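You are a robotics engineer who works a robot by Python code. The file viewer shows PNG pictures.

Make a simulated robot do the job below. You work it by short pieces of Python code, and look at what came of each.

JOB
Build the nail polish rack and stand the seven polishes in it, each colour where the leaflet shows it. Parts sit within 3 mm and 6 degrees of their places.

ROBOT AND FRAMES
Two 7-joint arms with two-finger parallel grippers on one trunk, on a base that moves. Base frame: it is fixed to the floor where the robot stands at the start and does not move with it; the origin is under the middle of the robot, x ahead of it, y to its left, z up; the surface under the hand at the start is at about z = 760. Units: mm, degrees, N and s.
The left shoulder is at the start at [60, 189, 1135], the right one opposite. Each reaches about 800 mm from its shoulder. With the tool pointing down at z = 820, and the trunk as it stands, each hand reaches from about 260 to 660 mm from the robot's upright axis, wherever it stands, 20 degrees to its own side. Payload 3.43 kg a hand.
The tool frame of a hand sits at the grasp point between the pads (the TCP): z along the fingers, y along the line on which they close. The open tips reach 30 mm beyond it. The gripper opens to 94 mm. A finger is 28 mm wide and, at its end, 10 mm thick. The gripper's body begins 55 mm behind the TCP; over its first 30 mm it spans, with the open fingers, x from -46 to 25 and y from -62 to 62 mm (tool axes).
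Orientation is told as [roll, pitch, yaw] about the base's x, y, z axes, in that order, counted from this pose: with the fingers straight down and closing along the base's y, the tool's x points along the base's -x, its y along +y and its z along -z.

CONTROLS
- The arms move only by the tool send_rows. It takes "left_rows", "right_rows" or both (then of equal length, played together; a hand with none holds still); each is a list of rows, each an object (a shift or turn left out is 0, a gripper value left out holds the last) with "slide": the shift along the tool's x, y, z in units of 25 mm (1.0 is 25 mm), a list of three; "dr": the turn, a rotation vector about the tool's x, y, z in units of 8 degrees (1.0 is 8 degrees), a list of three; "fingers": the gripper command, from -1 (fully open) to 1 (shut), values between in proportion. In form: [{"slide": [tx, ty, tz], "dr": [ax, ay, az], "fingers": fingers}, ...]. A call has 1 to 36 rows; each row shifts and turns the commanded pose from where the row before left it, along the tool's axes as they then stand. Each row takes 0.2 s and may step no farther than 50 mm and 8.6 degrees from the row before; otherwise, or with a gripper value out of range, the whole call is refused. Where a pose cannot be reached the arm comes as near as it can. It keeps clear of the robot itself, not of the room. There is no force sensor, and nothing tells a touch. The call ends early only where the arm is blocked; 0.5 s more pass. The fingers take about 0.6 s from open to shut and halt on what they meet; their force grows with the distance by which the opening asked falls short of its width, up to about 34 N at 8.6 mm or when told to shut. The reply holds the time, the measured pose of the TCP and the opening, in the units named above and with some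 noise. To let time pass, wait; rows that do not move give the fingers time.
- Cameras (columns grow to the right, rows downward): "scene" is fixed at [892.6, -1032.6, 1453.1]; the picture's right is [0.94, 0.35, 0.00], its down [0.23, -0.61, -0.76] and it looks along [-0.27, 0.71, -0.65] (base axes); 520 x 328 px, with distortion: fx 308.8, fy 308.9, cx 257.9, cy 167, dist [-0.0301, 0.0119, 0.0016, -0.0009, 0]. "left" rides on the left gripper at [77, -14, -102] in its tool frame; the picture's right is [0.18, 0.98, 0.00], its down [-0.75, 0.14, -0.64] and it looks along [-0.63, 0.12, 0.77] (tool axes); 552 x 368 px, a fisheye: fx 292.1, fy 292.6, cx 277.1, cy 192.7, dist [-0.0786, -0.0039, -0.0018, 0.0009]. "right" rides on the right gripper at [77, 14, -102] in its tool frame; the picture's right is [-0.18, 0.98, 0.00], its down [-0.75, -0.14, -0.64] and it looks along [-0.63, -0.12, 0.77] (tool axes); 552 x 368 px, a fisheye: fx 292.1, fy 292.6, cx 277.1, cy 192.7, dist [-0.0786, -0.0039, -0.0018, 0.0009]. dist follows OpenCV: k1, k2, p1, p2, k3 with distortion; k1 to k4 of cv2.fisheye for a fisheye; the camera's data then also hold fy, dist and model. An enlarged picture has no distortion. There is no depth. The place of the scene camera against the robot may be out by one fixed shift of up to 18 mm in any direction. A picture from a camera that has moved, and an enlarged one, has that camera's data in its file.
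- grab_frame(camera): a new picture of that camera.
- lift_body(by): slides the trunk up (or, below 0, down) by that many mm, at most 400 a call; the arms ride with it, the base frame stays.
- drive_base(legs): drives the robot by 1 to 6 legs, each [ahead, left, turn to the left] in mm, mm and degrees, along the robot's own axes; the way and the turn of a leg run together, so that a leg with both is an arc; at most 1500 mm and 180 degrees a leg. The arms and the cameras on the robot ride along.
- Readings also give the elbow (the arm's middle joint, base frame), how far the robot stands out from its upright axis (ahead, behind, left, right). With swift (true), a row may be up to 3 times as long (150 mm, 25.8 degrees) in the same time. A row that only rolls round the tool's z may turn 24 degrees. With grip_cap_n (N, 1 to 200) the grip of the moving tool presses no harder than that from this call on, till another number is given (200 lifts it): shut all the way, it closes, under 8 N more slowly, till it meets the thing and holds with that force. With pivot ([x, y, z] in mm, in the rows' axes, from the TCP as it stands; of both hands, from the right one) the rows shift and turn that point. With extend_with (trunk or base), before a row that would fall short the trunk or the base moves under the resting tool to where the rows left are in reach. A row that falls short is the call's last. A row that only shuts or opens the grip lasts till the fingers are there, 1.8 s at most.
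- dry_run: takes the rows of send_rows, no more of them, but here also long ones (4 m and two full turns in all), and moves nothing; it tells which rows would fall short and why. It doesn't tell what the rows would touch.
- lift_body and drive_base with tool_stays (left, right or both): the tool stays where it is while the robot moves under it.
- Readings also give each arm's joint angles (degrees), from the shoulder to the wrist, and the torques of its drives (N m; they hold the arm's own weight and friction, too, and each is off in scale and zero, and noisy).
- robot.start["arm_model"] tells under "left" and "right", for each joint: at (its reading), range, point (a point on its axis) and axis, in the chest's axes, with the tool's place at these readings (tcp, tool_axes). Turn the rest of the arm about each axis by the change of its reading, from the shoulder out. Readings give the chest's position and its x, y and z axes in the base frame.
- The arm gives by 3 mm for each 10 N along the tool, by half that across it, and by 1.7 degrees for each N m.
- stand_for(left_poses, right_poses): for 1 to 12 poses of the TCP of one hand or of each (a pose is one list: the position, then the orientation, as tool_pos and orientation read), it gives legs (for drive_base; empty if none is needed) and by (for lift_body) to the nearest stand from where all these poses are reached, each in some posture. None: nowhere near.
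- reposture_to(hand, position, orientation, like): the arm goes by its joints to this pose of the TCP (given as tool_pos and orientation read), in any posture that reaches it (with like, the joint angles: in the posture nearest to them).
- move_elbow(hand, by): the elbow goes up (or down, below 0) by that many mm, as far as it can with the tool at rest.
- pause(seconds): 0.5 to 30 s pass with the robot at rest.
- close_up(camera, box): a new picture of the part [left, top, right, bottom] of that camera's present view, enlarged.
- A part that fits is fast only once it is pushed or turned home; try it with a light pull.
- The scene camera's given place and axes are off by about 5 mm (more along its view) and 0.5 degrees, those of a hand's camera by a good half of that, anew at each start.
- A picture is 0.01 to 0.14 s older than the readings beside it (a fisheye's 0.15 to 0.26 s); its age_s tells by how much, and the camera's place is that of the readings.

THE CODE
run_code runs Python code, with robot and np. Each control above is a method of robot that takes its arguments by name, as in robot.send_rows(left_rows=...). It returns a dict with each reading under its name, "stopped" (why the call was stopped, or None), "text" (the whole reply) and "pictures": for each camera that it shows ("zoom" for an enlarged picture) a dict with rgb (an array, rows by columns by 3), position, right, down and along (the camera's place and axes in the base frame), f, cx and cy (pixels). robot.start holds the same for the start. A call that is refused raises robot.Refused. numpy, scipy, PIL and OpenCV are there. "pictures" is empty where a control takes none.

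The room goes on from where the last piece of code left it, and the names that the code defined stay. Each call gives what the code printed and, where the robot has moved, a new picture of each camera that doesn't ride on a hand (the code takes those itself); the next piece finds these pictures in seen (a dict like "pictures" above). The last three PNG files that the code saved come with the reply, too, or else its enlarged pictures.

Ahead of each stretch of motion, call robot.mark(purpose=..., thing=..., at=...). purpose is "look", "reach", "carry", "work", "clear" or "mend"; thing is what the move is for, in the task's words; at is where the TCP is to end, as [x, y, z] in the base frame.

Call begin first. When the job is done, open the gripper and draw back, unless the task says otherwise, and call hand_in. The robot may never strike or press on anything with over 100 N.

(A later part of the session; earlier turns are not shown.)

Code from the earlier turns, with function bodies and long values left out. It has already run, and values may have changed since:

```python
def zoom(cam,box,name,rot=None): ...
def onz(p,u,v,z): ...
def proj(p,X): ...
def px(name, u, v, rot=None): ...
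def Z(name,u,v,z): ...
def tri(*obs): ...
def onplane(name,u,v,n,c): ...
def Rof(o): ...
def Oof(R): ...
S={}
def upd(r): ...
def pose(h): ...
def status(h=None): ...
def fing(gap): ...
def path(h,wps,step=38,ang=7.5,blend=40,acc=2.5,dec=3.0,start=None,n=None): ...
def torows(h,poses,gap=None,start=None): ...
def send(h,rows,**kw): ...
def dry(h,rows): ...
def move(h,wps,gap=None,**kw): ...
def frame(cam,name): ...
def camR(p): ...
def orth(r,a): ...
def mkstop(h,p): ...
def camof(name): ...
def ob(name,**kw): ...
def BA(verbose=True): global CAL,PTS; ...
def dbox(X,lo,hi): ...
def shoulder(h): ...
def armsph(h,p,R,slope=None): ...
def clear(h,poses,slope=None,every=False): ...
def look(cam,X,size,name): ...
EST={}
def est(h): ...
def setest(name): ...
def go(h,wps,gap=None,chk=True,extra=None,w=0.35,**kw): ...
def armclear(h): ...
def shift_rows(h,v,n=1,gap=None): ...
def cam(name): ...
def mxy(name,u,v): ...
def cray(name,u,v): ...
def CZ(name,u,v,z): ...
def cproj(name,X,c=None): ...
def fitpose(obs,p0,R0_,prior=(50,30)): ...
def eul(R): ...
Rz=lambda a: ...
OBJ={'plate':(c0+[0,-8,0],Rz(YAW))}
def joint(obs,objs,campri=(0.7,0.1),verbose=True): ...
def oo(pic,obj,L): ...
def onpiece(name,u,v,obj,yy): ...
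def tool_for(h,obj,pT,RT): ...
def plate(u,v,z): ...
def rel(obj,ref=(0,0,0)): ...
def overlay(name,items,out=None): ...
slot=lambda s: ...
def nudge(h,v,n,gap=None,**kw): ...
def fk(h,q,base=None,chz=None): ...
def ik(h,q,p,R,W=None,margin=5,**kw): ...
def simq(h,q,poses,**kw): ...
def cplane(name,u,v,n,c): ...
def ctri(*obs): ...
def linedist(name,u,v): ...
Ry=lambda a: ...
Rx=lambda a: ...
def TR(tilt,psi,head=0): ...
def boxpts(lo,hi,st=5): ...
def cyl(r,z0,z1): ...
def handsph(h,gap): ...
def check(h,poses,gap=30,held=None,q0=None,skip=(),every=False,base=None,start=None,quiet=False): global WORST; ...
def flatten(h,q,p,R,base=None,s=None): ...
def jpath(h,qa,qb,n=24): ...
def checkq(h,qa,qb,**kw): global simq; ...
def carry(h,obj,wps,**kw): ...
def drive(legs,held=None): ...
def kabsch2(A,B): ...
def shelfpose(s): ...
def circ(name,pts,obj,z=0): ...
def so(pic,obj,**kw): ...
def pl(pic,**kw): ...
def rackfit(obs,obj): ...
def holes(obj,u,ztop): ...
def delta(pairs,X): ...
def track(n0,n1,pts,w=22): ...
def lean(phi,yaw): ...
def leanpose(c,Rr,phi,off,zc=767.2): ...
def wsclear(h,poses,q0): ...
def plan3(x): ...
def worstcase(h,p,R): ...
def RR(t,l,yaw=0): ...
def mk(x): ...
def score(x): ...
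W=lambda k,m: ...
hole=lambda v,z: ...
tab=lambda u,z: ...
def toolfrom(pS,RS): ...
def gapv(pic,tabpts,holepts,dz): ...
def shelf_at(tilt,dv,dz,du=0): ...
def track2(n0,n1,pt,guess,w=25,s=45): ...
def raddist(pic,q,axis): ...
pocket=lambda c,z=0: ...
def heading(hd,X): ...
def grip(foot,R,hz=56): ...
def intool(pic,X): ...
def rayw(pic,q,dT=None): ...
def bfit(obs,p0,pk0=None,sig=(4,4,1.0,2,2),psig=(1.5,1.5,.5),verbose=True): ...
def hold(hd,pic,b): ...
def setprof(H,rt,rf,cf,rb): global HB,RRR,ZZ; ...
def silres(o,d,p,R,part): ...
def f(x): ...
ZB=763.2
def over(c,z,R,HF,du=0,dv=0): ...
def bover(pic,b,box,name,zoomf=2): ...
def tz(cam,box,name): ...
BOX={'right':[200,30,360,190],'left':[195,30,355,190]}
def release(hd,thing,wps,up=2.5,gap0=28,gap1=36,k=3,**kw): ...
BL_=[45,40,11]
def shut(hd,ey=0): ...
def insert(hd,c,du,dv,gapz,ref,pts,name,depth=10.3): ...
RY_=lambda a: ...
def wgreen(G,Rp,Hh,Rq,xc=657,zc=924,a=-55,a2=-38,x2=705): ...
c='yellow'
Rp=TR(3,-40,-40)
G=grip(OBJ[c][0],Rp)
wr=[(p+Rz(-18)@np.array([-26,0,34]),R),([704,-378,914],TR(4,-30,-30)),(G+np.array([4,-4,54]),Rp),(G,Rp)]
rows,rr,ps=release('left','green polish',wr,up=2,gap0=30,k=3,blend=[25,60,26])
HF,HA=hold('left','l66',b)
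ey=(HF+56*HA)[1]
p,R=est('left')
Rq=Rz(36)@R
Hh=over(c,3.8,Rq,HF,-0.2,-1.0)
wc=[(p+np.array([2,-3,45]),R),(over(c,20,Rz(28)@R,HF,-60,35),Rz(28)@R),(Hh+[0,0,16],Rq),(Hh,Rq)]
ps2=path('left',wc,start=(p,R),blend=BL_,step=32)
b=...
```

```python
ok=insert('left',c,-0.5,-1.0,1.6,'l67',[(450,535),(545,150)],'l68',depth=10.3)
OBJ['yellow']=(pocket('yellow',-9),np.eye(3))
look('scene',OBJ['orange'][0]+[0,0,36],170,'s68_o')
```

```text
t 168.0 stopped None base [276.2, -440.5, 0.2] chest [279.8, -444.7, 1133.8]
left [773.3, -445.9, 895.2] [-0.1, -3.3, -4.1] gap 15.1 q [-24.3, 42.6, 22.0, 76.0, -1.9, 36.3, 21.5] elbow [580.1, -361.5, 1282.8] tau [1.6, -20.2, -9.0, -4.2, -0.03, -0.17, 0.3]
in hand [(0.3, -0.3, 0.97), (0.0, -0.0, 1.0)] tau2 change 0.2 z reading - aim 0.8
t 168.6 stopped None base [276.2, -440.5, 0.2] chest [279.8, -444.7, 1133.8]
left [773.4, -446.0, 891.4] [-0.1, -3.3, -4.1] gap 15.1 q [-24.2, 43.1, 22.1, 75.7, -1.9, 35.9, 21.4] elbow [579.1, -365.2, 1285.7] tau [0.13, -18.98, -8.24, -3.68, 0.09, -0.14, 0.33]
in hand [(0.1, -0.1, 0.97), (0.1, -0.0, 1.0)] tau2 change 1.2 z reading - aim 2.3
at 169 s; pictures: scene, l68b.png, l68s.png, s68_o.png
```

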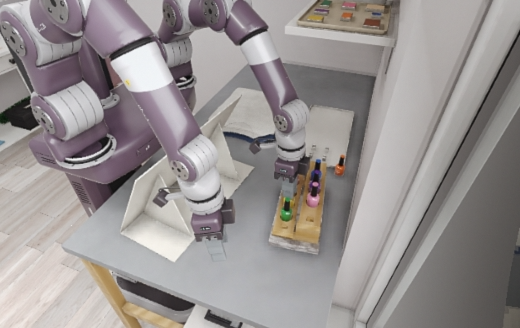

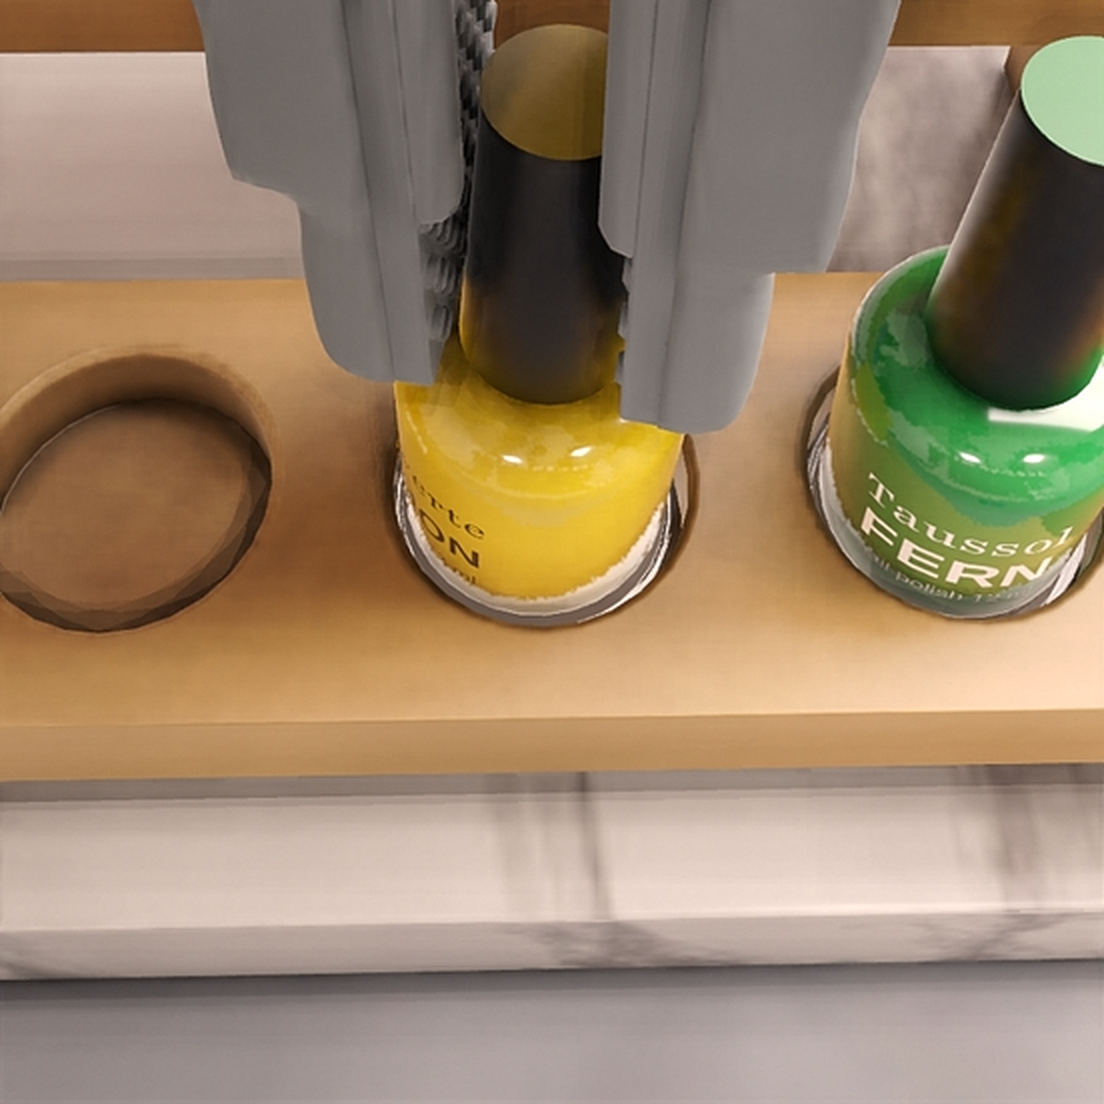

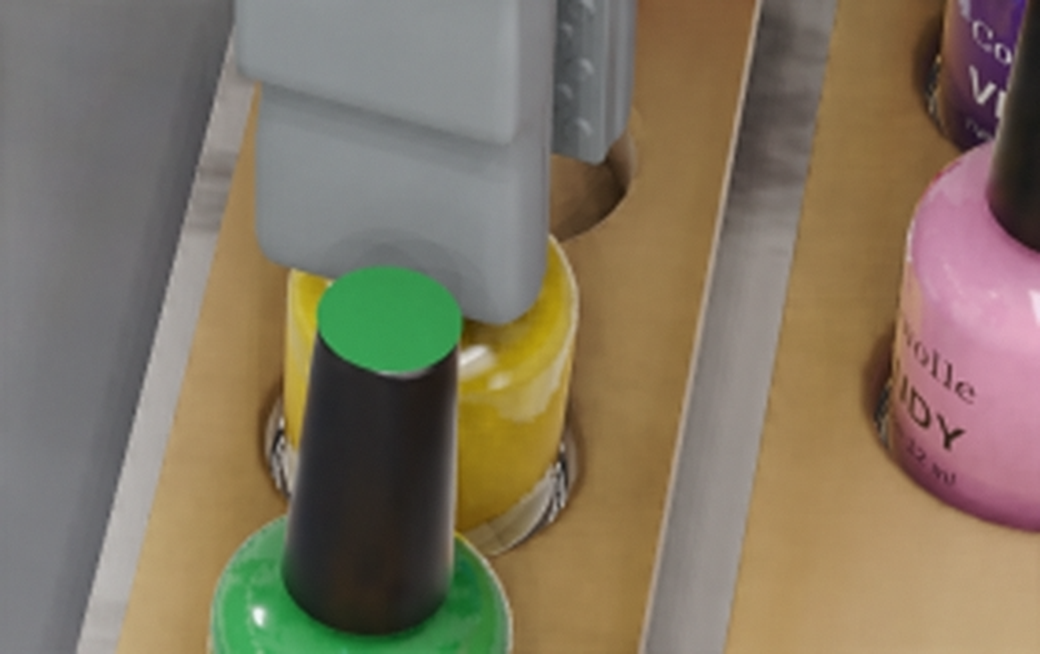

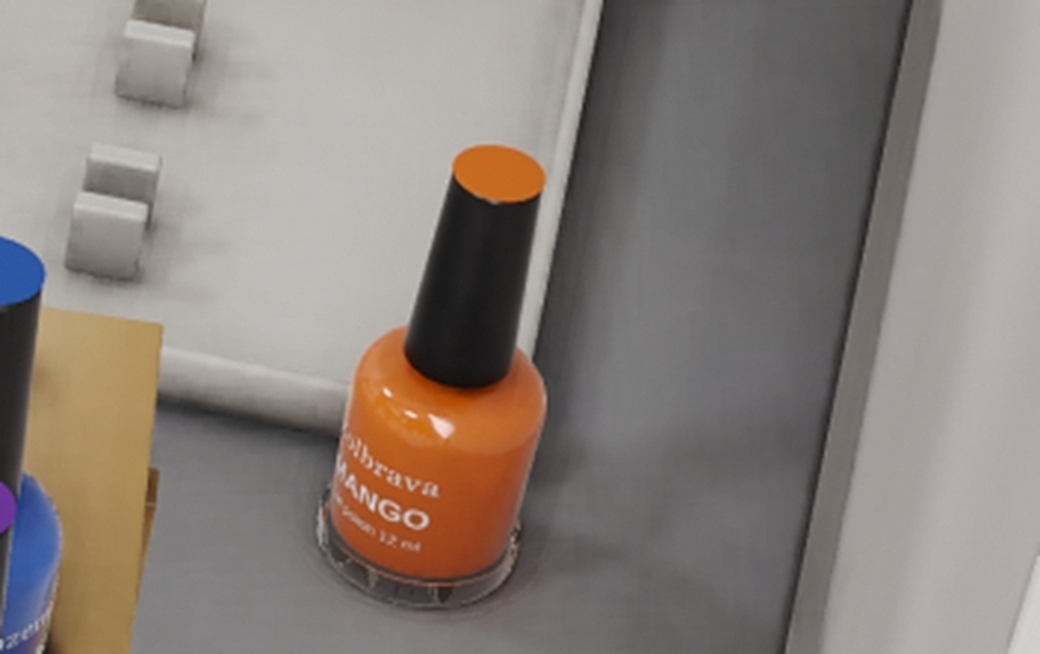

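```python
c='orange'
b=bfit({'s68_o':dict(foot=[(315,530),(522,552),(430,609),(350,585),(495,594)],body=[(350,385),(548,410)],top=[(452,171),(546,177),(497,144),(500,204)])},np.array([882,-197.9,ZB]),sig=(4,4,.5,.05,.05))
OBJ[c]=(np.array([b[0][0],b[0][1],ZB]),np.eye(3))
p,R=est('left'); p=p+[0,0,2]
def plan_orange(tl,ps_,pq=-6,every=False,hz=57):
    Rp=TR(tl,ps_,ps_); G=grip(OBJ[c][0],Rp,hz); A=G-Rp[:,2]*50
    wr=[(p+Rz(-4)@np.array([-26,0,34]),R),([722,-350,938],TR(tl*.45,-12,-12)),([745,-245,915],TR(tl*.9,0,0)),(A,Rp),(G,Rp)]
    ps=path('left',wr,start=(p,R),blend=[25,50,45,25],ang=7.5); q=check('left',ps,gap=32,every=every,quiet=not every,skip=('orange','yellow')); W1=dict(WORST)
    HFb=Rp.T@(OBJ[c][0]-G); Rq=TR(tl,pq,pq); Hh=over(c,4,Rq,HFb)
    wc=[(G+[-6,-2,30],Rp),([790,-232,895],TR(tl,ps_*.5,ps_*.5)),([722,-295,926],TR(tl,-6,-6)),([712,-372,926],TR(tl,-14,-14)),(Hh+[0,0,18],Rq),(Hh,Rq)]
    ps2=path('left',wc,start=(G,Rp),blend=[20,40,35,35,12],step=32); q2=check('left',ps2,gap=15,held=c,q0=q,start=(G,Rp),every=every,quiet=not every); W2=dict(WORST)
    f=lambda W:{k:v for k,v in W.items() if v[0]<30 and k not in('held-table','held-sh4','held-tray','green')}
    print(tl,ps_,'q',q.round(0),f(W1),'\n     back',q2.round(0),f(W2)); return wr,ps,wc,ps2,G,Rp
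for tl in (30,36,42):
    for ps_ in (6,16): plan_orange(tl,ps_)
```

```text
res [('s68_o', 'foot', np.float64(0.6)), ('s68_o', 'foot', np.float64(0.91)), ('s68_o', 'top', np.float64(1.69)), ('s68_o', 'top', np.float64(-0.78))] rms 0.57
foot [ 882.34 -203.48  765.77] tilt about x,y [-0.04 -0.01] cam {}
30 6 q [  4.  41.  48.  59. -17.   2.  18.] {'wallshelf': (-19, 11), 'sh3': (22, 0), 'red': (21, 3)} 
     back [-23.   3.  79.  64. -58.  10.  73.] {'wallshelf': (-24, 1), 'sh3': (21, 13), 'yellow': (17, 13), 'blue': (28, 13), 'red': (13, 13), 'held-a': (21, 7), 'held-sh3': (19, 12), 'held-yellow': (13, 12), 'held-red': (5, 9)}
30 16 q [  2.  34.  71.  33. -29.  15.  40.] {'wallshelf': (12, 11), 'sh3': (22, 0), 'red': (21, 3)} 
     back [-23.   3.  79.  64. -58.  10.  73.] {'wallshelf': (9, 1), 'sh3': (21, 13), 'yellow': (17, 13), 'blue': (28, 13), 'red': (13, 13), 'held-a': (21, 7), 'held-sh3': (19, 12), 'held-yellow': (14, 13), 'held-red': (5, 9)}
36 6 q [  4.  31.  75.  37. -28.   2.  29.] {'wallshelf': (24, 11), 'sh3': (22, 0), 'red': (22, 3)} 
     back [ -24.   11.   64.   82. -137.   15.  152.] {'wallshelf': (16, 1), 'sh3': (22, 13), 'yellow': (17, 13), 'blue': (28, 13), 'red': (13, 13), 'held-a': (22, 7), 'held-sh3': (19, 12), 'held-yellow': (13, 12), 'held-red': (4, 9)}
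36 16 q [  1.  31.  77.  32. -62.  10.  74.] {'sh3': (21, 13), 'red': (22, 3)} 
     back [ -24.   11.   64.   82. -137.   15.  152.] {'wallshelf': (22, 1), 'sh3': (22, 13), 'yellow': (17, 13), 'blue': (28, 13), 'red': (13, 13), 'held-a': (22, 7), 'held-sh3': (19, 12), 'held-yellow': (14, 13), 'held-red': (4, 9)}
42 6 q [ 4. 30. 77. 40.  7. -9. -6.] {'sh3': (22, 0), 'red': (22, 3)} 
     back [-25.   8.  71.  80.  34. -23. -18.] {'wallshelf': (28, 1), 'sh3': (23, 13), 'yellow': (17, 13), 'blue': (28, 12), 'red': (12, 13), 'leaflet': (16, 8), 'held-a': (23, 7), 'held-sh3': (19, 12), 'held-yellow': (13, 12), 'held-red': (3, 9)}
42 16 q [  1.  35.  63.  53.  40. -16. -27.] {'wallshelf': (16, 13), 'a': (28, 12), 'sh3': (17, 13), 'red': (22, 3)} 
     back [-25.   8.  71.  80.  34. -23. -18.] {'wallshelf': (13, 1), 'a': (29, 0), 'sh3': (19, 0), 'yellow': (17, 13), 'blue': (28, 12), 'red': (12, 13), 'leaflet': (16, 8), 'held-a': (23, 7), 'held-sh3': (19, 12), 'held-yellow': (14, 13), 'held-red': (3, 9)}
at 169 s; pictures: none, as the robot has not moved
```

```python
OBJ[c]=(np.array([882.2,-200.,ZB]),np.eye(3))
qn=np.array(S['left_joint angles'])
for s_ in (44,40,36):
    qf=flatten('left',qn,p,R,s=s_); print('slope',s_,qf.round(0),'elbow',fk('left',qf)[2][3],'now',fk('left',qn)[2][3])
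def plan2(tl,ps_,q0,pq=-4,every=False):
    Rp=TR(tl,ps_,ps_); G=grip(OBJ[c][0],Rp,56); A=G+Rz(ps_)@np.array([-32,0,36])
    wr=[(p+Rz(-4)@np.array([-20,0,38]),R),([748,-350,936],TR(tl*.5,-2,-8)),([775,-255,915],TR(tl*.9,ps_*.7,ps_*.5)),(A,Rp),(G,Rp)]
    ps=path('left',wr,start=(p,R),blend=[22,50,45,20],ang=7.5); q=check('left',ps,gap=32,q0=q0,every=every,quiet=not every,skip=('orange','yellow')); W1=dict(WORST)
    HFb=Rp.T@(OBJ[c][0]-G); Rq=TR(tl,pq,pq); Hh=over(c,4,Rq,HFb)
    wc=[(G+[-6,-3,30],Rp),([790,-232,895],TR(tl,ps_*.5,ps_*.5)),([720,-290,922],TR(tl,-6,-6)),([708,-385,922],TR(tl,-12,-12)),(Hh+[0,0,18],Rq),(Hh,Rq)]
    ps2=path('left',wc,start=(G,Rp),blend=[20,40,35,25,12],step=32); q2=check('left',ps2,gap=15,held=c,q0=q,start=(G,Rp),every=every,quiet=not every); W2=dict(WORST)
    f=lambda W:{k:v for k,v in W.items() if v[0]<30 and k not in('held-table','held-sh4','held-tray','green')}
    print(tl,ps_,'q',q.round(0),f(W1),'\n     back',q2.round(0),f(W2)); return wr,ps,wc,ps2,G,Rp
for s_ in (40,35):
    qf=flatten('left',qn,p,R,s=s_); print('start',qf.round(0))
    for tl,ps_ in [(15,10),(22,10),(22,22),(28,14)]: plan2(tl,ps_,qf)
```

```text
slope 44 [-25.  34.  47.  53.  -2.  43.  21.] elbow [ 563.2 -354.7 1258.2] now [ 578.4 -359.3 1286.6]
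slope 40 [-25.  31.  58.  42.  -1.  47.  21.] elbow [ 553.2 -350.1 1242.4] now [ 578.4 -359.3 1286.6]
slope 36 [-25.  28.  67.  31.  -1.  51.  21.] elbow [ 544.2 -346.  1225.9] now [ 578.4 -359.3 1286.6]
start [-25.  31.  58.  42.  -1.  47.  21.]
15 10 q [ 5. 45. 54. 31. -2. 35.  7.] {'wallshelf': (-19, 9), 'a': (29, 6), 'sh3': (21, 0), 'red': (16, 5)} 
     back [-21.  11.  74.  51.  -9.  30.  24.] {'wallshelf': (-21, 2), 'sh3': (20, 14), 'yellow': (17, 14), 'blue': (28, 13), 'red': (14, 14), 'held-a': (21, 8), 'held-sh3': (19, 13), 'held-yellow': (13, 13), 'held-red': (12, 12)}
22 10 q [ 4. 39. 61. 34. -5. 23. 10.] {'wallshelf': (-8, 9), 'a': (29, 6), 'sh3': (21, 0), 'red': (15, 5)} 
     back [-22.   6.  79.  55. -19.  21.  35.] {'wallshelf': (-10, 2), 'sh3': (21, 14), 'yellow': (17, 13), 'blue': (28, 13), 'red': (14, 14), 'held-a': (21, 8), 'held-sh3': (19, 13), 'held-yellow': (13, 13), 'held-red': (11, 9)}
22 22 q [  2.  40.  62.  32. -17.  26.  33.] {'wallshelf': (0, 10), 'a': (28, 6), 'sh3': (21, 0), 'red': (15, 5)} 
     back [-22.   5.  81.  53. -19.  21.  35.] {'wallshelf': (-5, 2), 'sh3': (21, 14), 'yellow': (17, 13), 'blue': (28, 13), 'red': (14, 14), 'held-a': (20, 8), 'held-sh3': (20, 14), 'held-yellow': (13, 13), 'held-red': (11, 9)}
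28 14 q [  3.  35.  68.  34. -19.  16.  28.] {'wallshelf': (9, 10), 'a': (29, 6), 'sh3': (21, 0), 'red': (14, 5)} 
     back [-23.   4.  80.  61. -44.  13.  61.] {'wallshelf': (3, 1), 'sh3': (21, 13), 'yellow': (17, 12), 'blue': (28, 13), 'red': (13, 13), 'held-a': (20, 7), 'held-sh3': (19, 12), 'held-yellow': (13, 13), 'held-red': (10, 8)}
start [-25.  28.  68.  29.  -1.  52.  21.]
15 10 q [ 5. 45. 61. 22. -2. 38.  7.] {'wallshelf': (-10, 9), 'a': (29, 6), 'sh3': (21, 0), 'red': (16, 5)} 
     back [-21.  10.  77.  48.  -9.  31.  24.] {'wallshelf': (-10, 2), 'sh3': (20, 14), 'yellow': (17, 14), 'blue': (28, 13), 'red': (14, 14), 'held-a': (21, 8), 'held-sh3': (19, 13), 'held-yellow': (13, 13), 'held-red': (12, 12)}
22 10 q [ 4. 38. 69. 24. -5. 27.  9.] {'wallshelf': (3, 9), 'a': (29, 6), 'sh3': (21, 0), 'red': (15, 5)} 
     back [-22.   5.  81.  53. -19.  21.  35.] {'wallshelf': (1, 2), 'sh3': (21, 14), 'yellow': (17, 13), 'blue': (28, 13), 'red': (14, 14), 'held-a': (21, 8), 'held-sh3': (19, 13), 'held-yellow': (13, 13), 'held-red': (11, 9)}
22 22 q [  2.  39.  68.  23. -15.  30.  31.] {'wallshelf': (8, 9), 'a': (28, 6), 'sh3': (21, 0), 'red': (15, 5)} 
     back [-22.   5.  81.  53. -19.  21.  35.] {'wallshelf': (4, 2), 'sh3': (21, 14), 'yellow': (17, 13), 'blue': (28, 13), 'red': (14, 14), 'held-a': (20, 8), 'held-sh3': (20, 14), 'held-yellow': (13, 13), 'held-red': (11, 9)}
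28 14 q [  3.  34.  73.  27. -17.  18.  25.] {'wallshelf': (16, 10), 'a': (29, 6), 'sh3': (21, 0), 'red': (14, 5)} 
     back [-23.   3.  80.  60. -44.  13.  60.] {'wallshelf': (10, 1), 'sh3': (21, 13), 'yellow': (17, 12), 'blue': (28, 13), 'red': (13, 13), 'held-a': (20, 7), 'held-sh3': (19, 12), 'held-yellow': (13, 13), 'held-red': (10, 8)}
at 169 s; pictures: none, as the robot has not moved
```

```python
print({k:v for k,v in S.items() if k not in('text','pictures') and 'joint' not in k})
def plan3(tl,ps_,bx,by=-440.5,pq=-4,every=False):
    Rp=TR(tl,ps_,ps_); G=grip(OBJ[c][0],Rp,56); A=G+Rz(ps_)@np.array([-24,0,42]); Mp=np.array([738,-385,932.]); MR=TR(14,-8,-10)
    w0=[(p+Rz(-4)@np.array([-26,0,36]),R),(Mp,MR)]
    ps0=path('left',w0,start=(p,R),blend=[22]); q=check('left',ps0,gap=28,quiet=True,skip=('yellow',)); W0=dict(WORST)
    for t in np.linspace(0,1,8)[1:]: q,e=ik('left',q,Mp,MR,base=(276.2+(bx-276.2)*t,-440.5+(by+440.5)*t,.2))
    B=(bx,by,.2); qm=q.copy()
    wr=[([745,-300,925],TR(tl*.8,0,-3)),([790,-235,905],TR(tl,ps_*.7,ps_*.7)),(A,Rp),(G,Rp)]
    ps=path('left',wr,start=(Mp,MR),blend=[45,45,20],ang=7.5); q=check('left',ps,gap=32,q0=q,every=every,quiet=not every,skip=('orange','yellow'),base=B); W1=dict(WORST)
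    HFb=Rp.T@(OBJ[c][0]-G); Rq=TR(tl,pq,pq); Hh=over(c,4,Rq,HFb)
    wc=[(G+[-6,-3,30],Rp),([790,-232,890],TR(tl,ps_*.5,ps_*.5)),([718,-285,918],TR(tl,-4,-4)),([708,-388,920],TR(tl,-10,-10)),(Hh+[0,0,18],Rq),(Hh,Rq)]
    ps2=path('left',wc,start=(G,Rp),blend=[20,40,35,25,12],step=32); q2=check('left',ps2,gap=15,held=c,q0=q,start=(G,Rp),every=every,quiet=not every,base=B); W2=dict(WORST)
    f=lambda W:{k:v for k,v in W.items() if (v[0]<30 or k=='wallshelf') and k not in('held-table','held-sh4','held-tray','green')}
    print(tl,ps_,bx,by,'first',f(W0),'after drive',qm.round(0),'\n     q',q.round(0),f(W1),'\n     back',q2.round(0),f(W2)); return w0,wr,wc,G,Rp
for a in [(25,8,166),(28,8,166),(28,8,146),(30,10,166,-470)]: plan3(*a)
zoom('scene',[0,40,200,300],'s69')
```

```text
{'stopped': None, 't': 168.6, 'left_tool_pos': [773.4, -446.0, 891.4], 'left_orientation': [-0.1, -3.3, -4.1], 'left_finger_gap': 15.1, 'left_elbow': [579.1, -365.2, 1285.7], 'right_tool_pos': [689.9, -691.2, 929.7], 'right_orientation': [-4.1, -6.8, 22.0], 'right_finger_gap': 35.7, 'right_elbow': [507.3, -662.2, 1358.3], 'trunk travel left (down, up)': [-707.0, 283.0], 'robot x, y, heading': [276.2, -440.5, 0.2], 'stands out': [541.0, 237.0, 275.0, 302.0], 'chest position': [279.8, -444.7, 1133.8], 'chest axes': [[1.0, 0.0018, -0.0019], [-0.0018, 1.0, 0.0008], [0.0019, -0.0007, 1.0]], 'arm_model': {'left': {'at': [-26.39, 23.27, -2.27, 103.99, 0.0, 55.01, 26.39], 'range': [[-129.0, 129.0], [-18.0, 155.0], [-26.0, 95.0], [2.0, 147.0], [-164.0, 164.0], [-115.0, 55.0], [-172.0, 172.0]], 'point': [[59.0, 189.5, -99.7], [58.9, 189.6, 0.3], [115.0, 161.8, 146.2], [194.8, 122.2, 282.1], [276.2, 81.9, 261.0], [411.3, 14.8, 155.7], [411.3, 14.8, 85.7]], 'axis': [[-0.0009, 0.0007, 1.0], [0.4444, 0.8958, -0.0002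], [0.4444, 0.8958, -0.0002], [0.4444, 0.8958, -0.0002], [-0.7345, 0.3645, 0.5725], [0.4445, 0.8958, -0.0001], [-0.001, 0.0007, 1.0]], 'slides': [False, False, False, False, False, False, False], 'tcp': [411.5, 14.7, -49.3], 'tool_axes': [[-1.0, 0.0, -0.001], [0.0, 1.0, -0.0007], [0.001, -0.0007, -1.0]]}, 'right': {'at': [23.37, -7.22, 12.35, 126.27, -0.01, 48.6, -23.37], 'range': [[-129.0, 129.0], [-18.0, 155.0], [-26.0, 95.0], [2.0, 147.0], [-164.0, 164.0], [-115.0, 55.0], [-172.0, 172.0]], 'point': [[59.0, -188.1, -99.4], [58.9, -188.1, 0.6], [40.5, -180.0, 158.1], [85.1, -199.3, 313.1], [165.7, -234.1, 282.0], [292.5, -288.9, 160.5], [292.6, -289.0, 90.5]], 'axis': [[0.0009, -0.0007, -1.0], [0.3966, 0.918, -0.0002], [0.3966, 0.918, -0.0002], [0.3966, 0.918, -0.0002], [0.6892, -0.298, -0.6605], [0.3966, 0.918, -0.0003], [0.0009, -0.0007, -1.0]], 'slides': [False, False, False, False, False, False, False], 'tcp': [292.7, -289.1, -44.5], 'tool_axes': [[-1.0, 0.0, -0.0009], [0.0, 1.0, -0.0007], [0.0009, -0.0007, -1.0]]}}}
25 8 166 -440.5 first {'wallshelf': (104, 5), 'sh3': (22, 0), 'red': (20, 5)} after drive [-15.  43.  20.  72.  -2.  32.   9.] 
     q [ 4. 81.  6. 36. -3. 33.  7.] {'wallshelf': (12, 6), 'sh3': (24, 4), 'red': (13, 2)} 
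     back [-18.  42.  30.  67. -19.  17.  31.] {'wallshelf': (18, 3), 'sh3': (21, 14), 'yellow': (17, 13), 'blue': (28, 14), 'red': (14, 14), 'held-a': (19, 8), 'held-sh3': (19, 13), 'held-yellow': (13, 13), 'held-red': (11, 9)}
28 8 166 -440.5 first {'wallshelf': (104, 5), 'sh3': (22, 0), 'red': (20, 5)} after drive [-15.  43.  20.  72.  -2.  32.   9.] 
     q [ 4. 77.  9. 41. -5. 26.  8.] {'wallshelf': (17, 6), 'sh3': (24, 4), 'red': (13, 2)} 
     back [-18.  36.  44.  58. -24.  16.  35.] {'wallshelf': (22, 2), 'sh3': (21, 14), 'yellow': (17, 13), 'blue': (28, 14), 'red': (13, 14), 'held-a': (19, 8), 'held-sh3': (19, 13), 'held-yellow': (13, 13), 'held-red': (10, 9)}
28 8 146 -440.5 first {'wallshelf': (104, 5), 'sh3': (22, 0), 'red': (20, 5)} after drive [-15.  47.  17.  67.  -2.  35.   8.] 
     q [ 3. 88.  1. 29. -4. 35.  7.] {'wallshelf': (26, 6), 'sh3': (24, 4), 'red': (13, 2)} 
     back [-17.  43.  33.  61. -22.  17.  33.] {'wallshelf': (33, 3), 'sh3': (21, 14), 'yellow': (17, 13), 'blue': (28, 14), 'red': (13, 14), 'held-a': (19, 8), 'held-sh3': (19, 13), 'held-yellow': (13, 13), 'held-red': (10, 9)}
30 10 166 -470 first {'wallshelf': (104, 5), 'sh3': (22, 0), 'red': (20, 5)} after drive [-12.  41.  20.  74.  -1.  30.   4.] 
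     q [ 6. 76. 10. 42. -5. 23.  8.] {'wallshelf': (24, 6), 'sh3': (24, 4), 'red': (13, 2)} 
     back [-15.  60. -11. 101.  97.  -5. -88.] {'wallshelf': (27, 2), 'sh3': (21, 14), 'yellow': (17, 13), 'blue': (28, 13), 'red': (13, 14), 'held-a': (19, 8), 'held-sh3': (19, 13), 'held-yellow': (13, 13), 'held-red': (10, 9)}
at 169 s; pictures: s69.png
```

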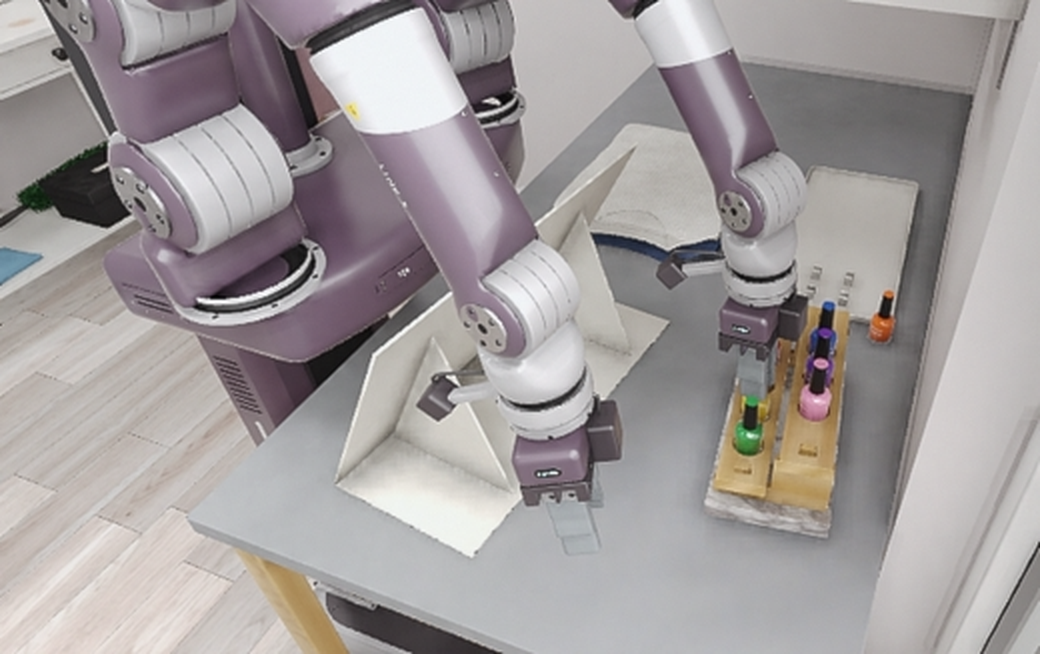

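```python
BX=146.; B=(BX,-440.5,.2); tl=26; ps_=8
Rp=TR(tl,ps_,ps_); G=grip(OBJ[c][0],Rp,56); A=G+Rz(ps_)@np.array([-46,0,22]); Mp=np.array([728,-400,930.]); MR=TR(12,-10,-14)
w0=[(p+Rz(-4)@np.array([-26,0,36]),R),(Mp,MR)]
ps0=path('left',w0,start=(p,R),blend=[22]); q=check('left',ps0,gap=28)
for t in np.linspace(0,1,8)[1:]: q,e=ik('left',q,Mp,MR,base=(276.2+(BX-276.2)*t,-440.5,.2))
qr=np.array(S['right_joint angles'])
for t in np.linspace(0,1,8)[1:]: qr,e=ik('right',qr,*pose('right'),base=(276.2+(BX-276.2)*t,-440.5,.2))
print('after drive',q.round(0),qr.round(0),e); check('right',[pose('right')],q0=qr,base=B)
wr=[([716,-310,905],TR(20,-5,-6)),([745,-222,866],TR(tl,4,4)),(A,Rp),(G,Rp)]
ps=path('left',wr,start=(Mp,MR),blend=[45,45,20],ang=7.5); q=check('left',ps,gap=32,q0=q,every=True,base=B)
HFb=Rp.T@(OBJ[c][0]-G); Rq=TR(tl,-5,-5); Hh=over(c,4,Rq,HFb)
wc=[(G+[-4,-3,22],Rp),([770,-228,868],TR(tl,4,4)),([700,-285,900],TR(tl,-5,-5)),([700,-390,918],TR(tl,-13,-13)),(Hh+[0,0,18],Rq),(Hh,Rq)]
ps2=path('left',wc,start=(G,Rp),blend=[14,40,35,25,12],step=32); q2=check('left',ps2,gap=15,held=c,q0=q,start=(G,Rp),every=True,base=B)
```

```text
rows 6 max err 0.1 end q [-22.  24.  30.  96.  -5.  18.  16.] slope 60 | near: {'sh4': (44, 0), 'sh3': (21, 0), 'yellow': (2, 0), 'blue': (43, 0), 'red': (29, 5), 'purple': (30, 0), 'pink': (35, 0), 'green': (7, 0)}
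after drive [-16.  47.  17.  67.  -1.  37.   7.] [  7.  34.  31.  71.  -0.  36. -29.] 0.00038504111954526483
rows 1 max err 0.0 end q [  7.  34.  31.  71.  -0.  36. -29.] slope 46 | near: {}
0 [ 727.1 -393.4  928.2] q [-16.  46.  18.  68.  -1.  36.   6.] err 0.1 slope 42 {'red': 23}
1 [ 724.5 -373.7  922.7] q [-14.  44.  20.  71.  -1.  31.   6.] err 0.0 slope 45 {'red': 14}
2 [ 720.5 -340.8  913.4] q [-10.  41.  23.  76.  -2.  23.   5.] err 0.1 slope 50 {'red': 18}
3 [ 720.9 -308.2  902.6] q [-7. 40. 26. 78. -1. 16.  3.] err 0.0 slope 54 {'red': 21}
4 [ 727.1 -276.7  890.2] q [-3. 41. 27. 78. -2. 12.  3.] err 0.0 slope 56 {}
5 [ 738.3 -247.1  877.1] q [-0. 44. 27. 76. -4.  9.  5.] err 0.0 slope 56 {}
6 [ 760.9 -223.9  866.7] q [ 2. 49. 26. 70. -6. 10.  8.] err 0.0 slope 54 {}
7 [ 793.1 -213.7  862. ] q [ 3. 56. 21. 61. -5. 16.  8.] err 0.2 slope 48 {}
8 [ 826.7 -208.   857.6] q [ 3. 66. 15. 50. -5. 23.  9.] err 0.0 slope 41 {'orange': 28}
9 [ 853.  -204.1  847.1] q [ 3. 77.  8. 39. -4. 31.  7.] err 0.0 slope 33 {'orange': 9}
10 [ 868.4 -201.9  839.6] q [ 3. 88.  0. 28. -3. 38.  6.] err 0.0 slope 26 {'orange': 6}
11 [ 873.5 -201.2  837.2] q [ 3. 94. -5. 22. -3. 42.  6.] err 0.1 slope 22 {'orange': 3, 'leaflet': 27}
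rows 12 max err 0.2 end q [ 3. 94. -5. 22. -3. 42.  6.] slope 22 | near: {'wallshelf': (43, 8), 'wall': (42, 11), 'a': (39, 4), 'sh4': (38, 4), 'sh3': (35, 11), 'yellow': (38, 0), 'orange': (3, 11), 'red': (14, 1), 'tray': (33, 11), 'leaflet': (27, 11)}
0 [ 872.4 -202.1  843.3] q [ 3. 90. -2. 25. -3. 41.  6.] err 0.0 slope 24 {'held-table': 6, 'held-tray': 2}
1 [ 863.7 -205.5  858.5] q [ 3. 80.  5. 33. -4. 35.  7.] err 0.0 slope 29 {'held-table': 21, 'held-tray': 13}
2 [ 833.5 -212.8  862.4] q [ 3. 66. 15. 47. -4. 26.  7.] err 0.1 slope 39 {'held-table': 25, 'held-tray': 19}
3 [ 803.2 -220.2  865.1] q [ 2. 57. 22. 57. -4. 18.  6.] err 0.0 slope 46 {'held-table': 28, 'held-tray': 26}
4 [ 774.1 -230.8  870.1] q [ 1. 50. 26. 65. -5. 13.  7.] err 0.2 slope 51 {}
5 [ 748.1 -246.2  878.2] q [ 0. 43. 30. 72. -3.  9.  3.] err 0.1 slope 55 {}
6 [ 725.  -264.7  888.6] q [-2. 38. 32. 78.  1.  6. -1.] err 0.0 slope 58 {'held-sh4': 23}
7 [ 706.7 -287.9  898.4] q [-4. 33. 34. 82.  4.  5. -4.] err 0.0 slope 60 {'held-a': 26, 'held-sh4': 8}
8 [ 700.  -317.4  905.5] q [-8. 32. 33. 84. -2.  5.  2.] err 0.0 slope 60 {'leaflet': 24, 'held-a': 25, 'held-sh4': 12}
9 [ 700.  -348.3  910.9] q [-12.  32.  33.  83.  -7.   6.   8.] err 0.1 slope 58 {'leaflet': 25, 'held-sh4': 19, 'held-red': 22}
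10 [ 702.5 -378.9  916. ] q [-15.  33.  32.  81.  -8.   8.  10.] err 0.0 slope 56 {'leaflet': 28, 'held-sh4': 25, 'held-red': 26}
11 [ 728.2 -393.9  917.5] q [-17.  37.  30.  73. -14.  14.  20.] err 0.0 slope 51 {'red': 23, 'held-sh4': 23, 'held-yellow': 30, 'held-red': 17}
12 [ 754.  -397.5  916.4] q [-17.  43.  28.  66. -15.  19.  25.] err 0.1 slope 46 {'yellow': 21, 'red': 18, 'held-sh4': 21, 'held-sh3': 26, 'held-yellow': 15, 'held-red': 12}
13 [ 760.5 -398.3  904.1] q [-17.  46.  27.  64. -16.  19.  26.] err 0.0 slope 46 {'sh3': 23, 'yellow': 17, 'blue': 28, 'red': 16, 'held-sh4': 9, 'held-sh3': 19, 'held-yellow': 13, 'held-red': 13}
14 [ 760.5 -398.3  898.9] q [-17.  46.  27.  63. -16.  18.  26.] err 0.0 slope 47 {'sh3': 21, 'yellow': 17, 'blue': 28, 'red': 13, 'held-sh4': 4, 'held-sh3': 19, 'held-yellow': 13, 'held-red': 13}
rows 15 max err 0.2 end q [-17.  46.  27.  63. -16.  18.  26.] slope 47 | near: {'wallshelf': (41, 2), 'wall': (44, 0), 'sh4': (44, 6), 'sh3': (21, 14), 'yellow': (17, 14), 'blue': (28, 14), 'red': (13, 14), 'purple': (33, 13), 'tray': (39, 0), 'leaflet': (24, 8), 'held-table': (6, 0), 'held-a': (25, 8), 'held-sh4': (4, 14), 'held-sh3': (19, 13), 'held-plate': (37, 6), 'held-yellow': (13, 13), 'held-blue': (32, 13), 'held-red': (12, 12), 'held-purple': (34, 14), 'held-tray': (2, 0)}
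at 169 s; pictures: none, as the robot has not moved
```

```python
Mp=np.array([722,-400,930.]); MR=TR(11,-10,-14)
w0=[(p+Rz(-4)@np.array([-26,0,36]),R),(Mp,MR)]
ps0=path('left',w0,start=(p,R),blend=[22]); q00=check('left',ps0,gap=28)
def mkO(tl,ps_,foot):
    Rp=TR(tl,ps_,ps_); G=grip(foot,Rp,56); A=G+Rz(ps_)@np.array([-46,0,18])
    return Rp,G,A,[([711,-310,905],TR(tl*.75,-6,-6)),([745,-220,862],TR(tl,4,4)),(A,Rp)]
def mkC(G,Rp,Hh,Rq,tl): return [(G+[-4,-3,20],Rp),([765,-226,866],TR(tl,3,3)),([697,-275,905],TR(tl,-3,-3)),([700,-390,920],TR(tl,-14,-14)),(Hh+[0,0,18],Rq),(Hh,Rq)]
BC=[13,40,32,25,12]
for BX,tl in [(166,20),(166,23),(156,20),(156,23),(176,24),(166,26)]:
    B=(BX,-440.5,.2); q=q00
    for t in np.linspace(0,1,8)[1:]: q,e=ik('left',q,Mp,MR,base=(276.2+(BX-276.2)*t,-440.5,.2))
    Rp,G,A,wr=mkO(tl,8,OBJ[c][0]); ps=path('left',wr+[(G,Rp)],start=(Mp,MR),blend=[45,45,20]); qs=simq('left',q,ps,base=B); q=check('left',ps,gap=32,q0=q,quiet=True,base=B); W1=dict(WORST)
    HFb=Rp.T@(OBJ[c][0]-G); Rq=TR(tl,-5,-5); Hh=over(c,4,Rq,HFb)
    ps2=path('left',mkC(G,Rp,Hh,Rq,tl),start=(G,Rp),blend=BC,step=32); qs2=simq('left',q,ps2,base=B); check('left',ps2,gap=15,held=c,q0=q,start=(G,Rp),quiet=True,base=B); W2=WORST
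    print(BX,tl,'pick q',q.round(0),'minJ6',round(min(a[5] for a,e in qs+qs2)),'shelf',W1['wallshelf'],W2['wallshelf'],'leaflet',W1['leaflet'],W2['leaflet'],'red',W1['red'],W2['held-red'],'sh4',W2['held-sh4'])
```

```text
rows 6 max err 0.1 end q [-22.  23.  30.  96.  -5.  19.  16.] slope 60 | near: {'sh4': (44, 0), 'sh3': (21, 0), 'yellow': (2, 0), 'blue': (43, 0), 'red': (32, 5), 'purple': (30, 0), 'pink': (35, 0), 'green': (7, 0)}
166 20 pick q [ 4. 93. -5. 23. -2. 49.  5.] minJ6 11 shelf (25, 8) (23, 3) leaflet (24, 11) (19, 8) red (18, 1) (12, 13) sh4 (4, 15)
166 23 pick q [ 4. 84.  3. 32. -3. 38.  6.] minJ6 6 shelf (28, 8) (25, 2) leaflet (37, 2) (19, 8) red (18, 1) (12, 13) sh4 (4, 15)
156 20 pick q [  4. 100. -12.  20.  -2.  51.   5.] minJ6 16 shelf (32, 7) (35, 3) leaflet (12, 11) (15, 0) red (18, 1) (12, 13) sh4 (4, 15)
156 23 pick q [ 4. 94. -5. 23. -2. 45.  6.] minJ6 8 shelf (34, 8) (32, 3) leaflet (26, 11) (19, 8) red (18, 1) (12, 13) sh4 (4, 15)
176 24 pick q [ 4. 77.  8. 39. -3. 32.  6.] minJ6 3 shelf (23, 8) (19, 2) leaflet (37, 2) (19, 8) red (18, 1) (12, 13) sh4 (4, 15)
166 26 pick q [ 4. 79.  7. 37. -4. 31.  7.] minJ6 1 shelf (31, 8) (28, 2) leaflet (36, 2) (19, 8) red (18, 1) (12, 13) sh4 (4, 15)
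at 169 s; pictures: none, as the robot has not moved
```

```python
rows,rr,ps=release('left','yellow polish',w0,up=2,gap0=28,gap1=36,k=3,blend=[22])
robot.mark(purpose='clear',thing='yellow polish',at=[float(v) for v in Mp]); r=send('left',rows+rr); EST['left']=ps[-1]; status('left')
robot.mark(purpose='reach',thing='orange polish',at=[float(v) for v in Mp])
r=upd(robot.drive_base(legs=[[-118,0,0]],tool_stays='both')); print(r['stopped']); status('left'); status('right')
EST['left']=pose('left'); EST['right']=pose('right')
look('scene',plate(-15,-10,70),280,'s70_r'); frame('left','l70')
```

```text
t 170.6 stopped None base [276.2, -440.5, 0.2] chest [279.4, -444.5, 1133.8]
left [721.0, -399.4, 931.4] [-0.7, -11.0, -10.0] gap 35.8 q [-21.5, 21.9, 30.6, 97.7, -4.5, 18.9, 15.5] elbow [529.7, -328.7, 1348.9] tau [0.75, -14.79, -8.7, -3.82, -0.08, -0.22, 0.24]
None
t 173.8 stopped None base [155.0, -441.8, 0.2] chest [161.7, -444.6, 1133.8]
left [722.9, -399.2, 931.6] [-0.7, -11.0, -9.9] gap 35.8 q [-16.4, 42.3, 19.4, 72.0, -1.0, 35.2, 7.0] elbow [473.2, -329.5, 1294.4] tau [1.52, -19.84, -9.26, -4.64, 0.04, -0.33, 0.21]
t 173.8 stopped None base [155.0, -441.8, 0.2] chest [161.7, -444.6, 1133.8]
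right [690.4, -693.2, 930.4] [-4.1, -6.8, 22.0] gap 35.7 q [7.2, 30.5, 32.2, 75.3, -0.4, 34.0, -28.5] elbow [457.0, -662.2, 1314.2] tau [0.19, -13.64, -9.55, -4.35, -0.03, -0.26, -0.04]
at 174 s; pictures: scene, s70_r.png, l70.png
```

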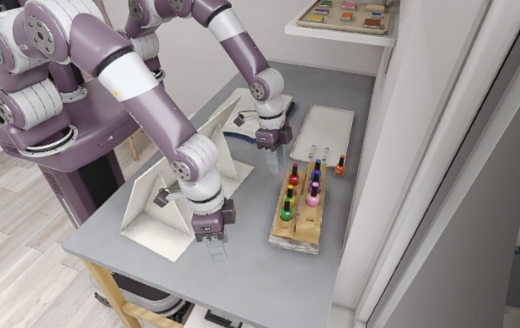

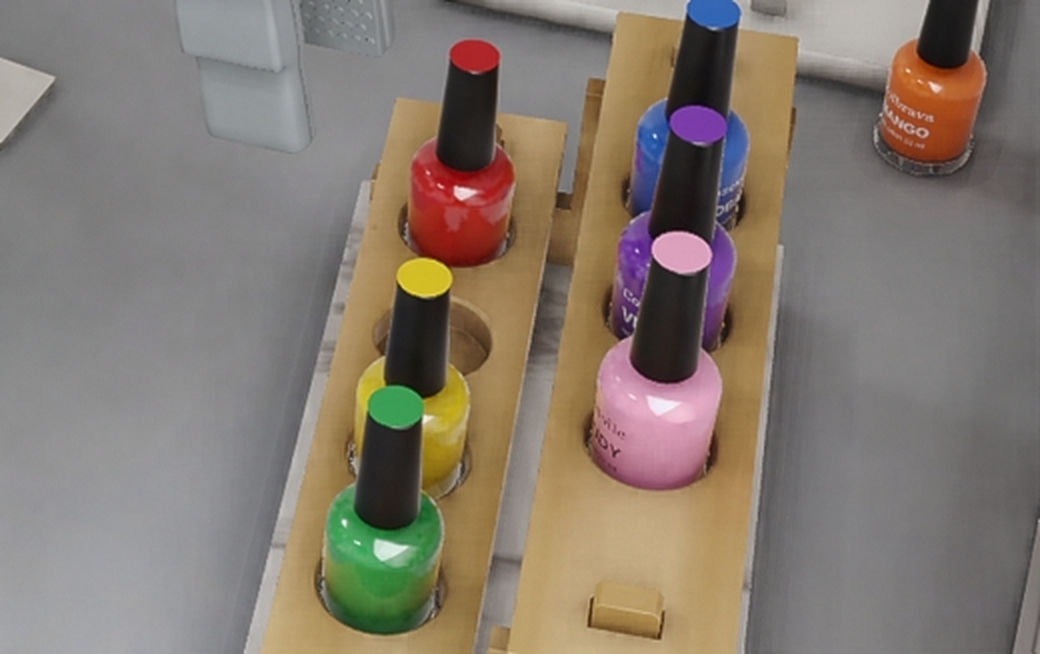

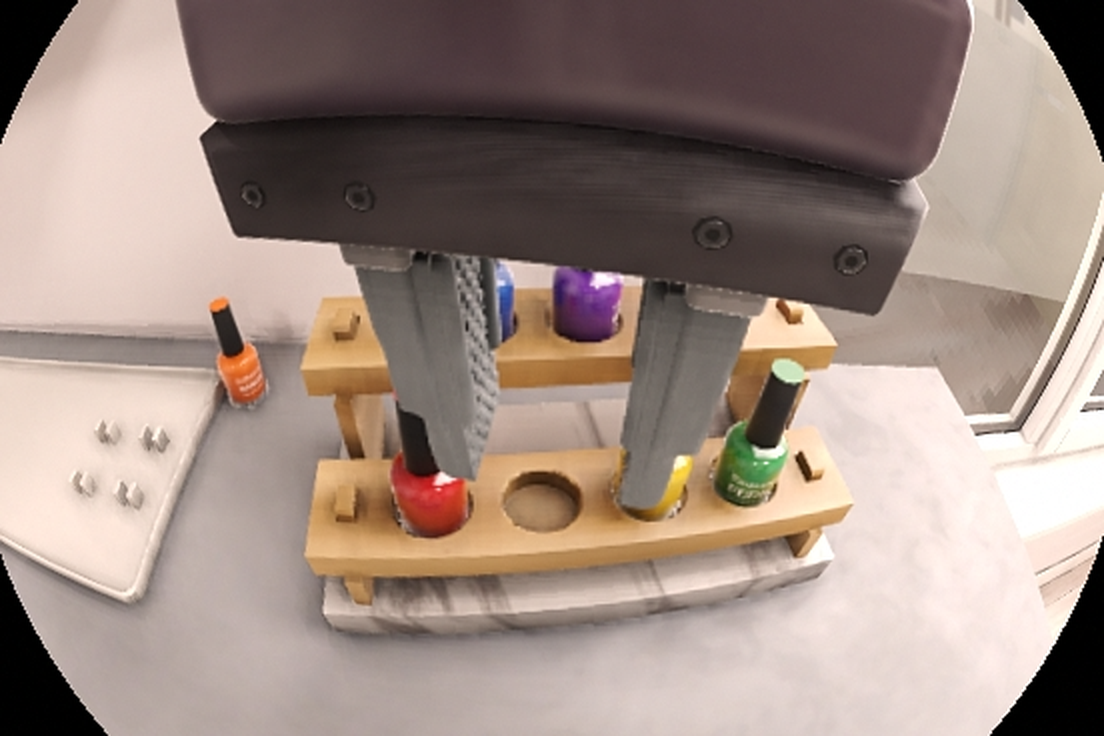

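```python
look('left',OBJ['orange'][0]+[0,0,36],130,'l70_o'); look('left',pocket('orange',5),170,'l70_p')
```

```text
at 174 s; pictures: l70_o.png, l70_p.png
```

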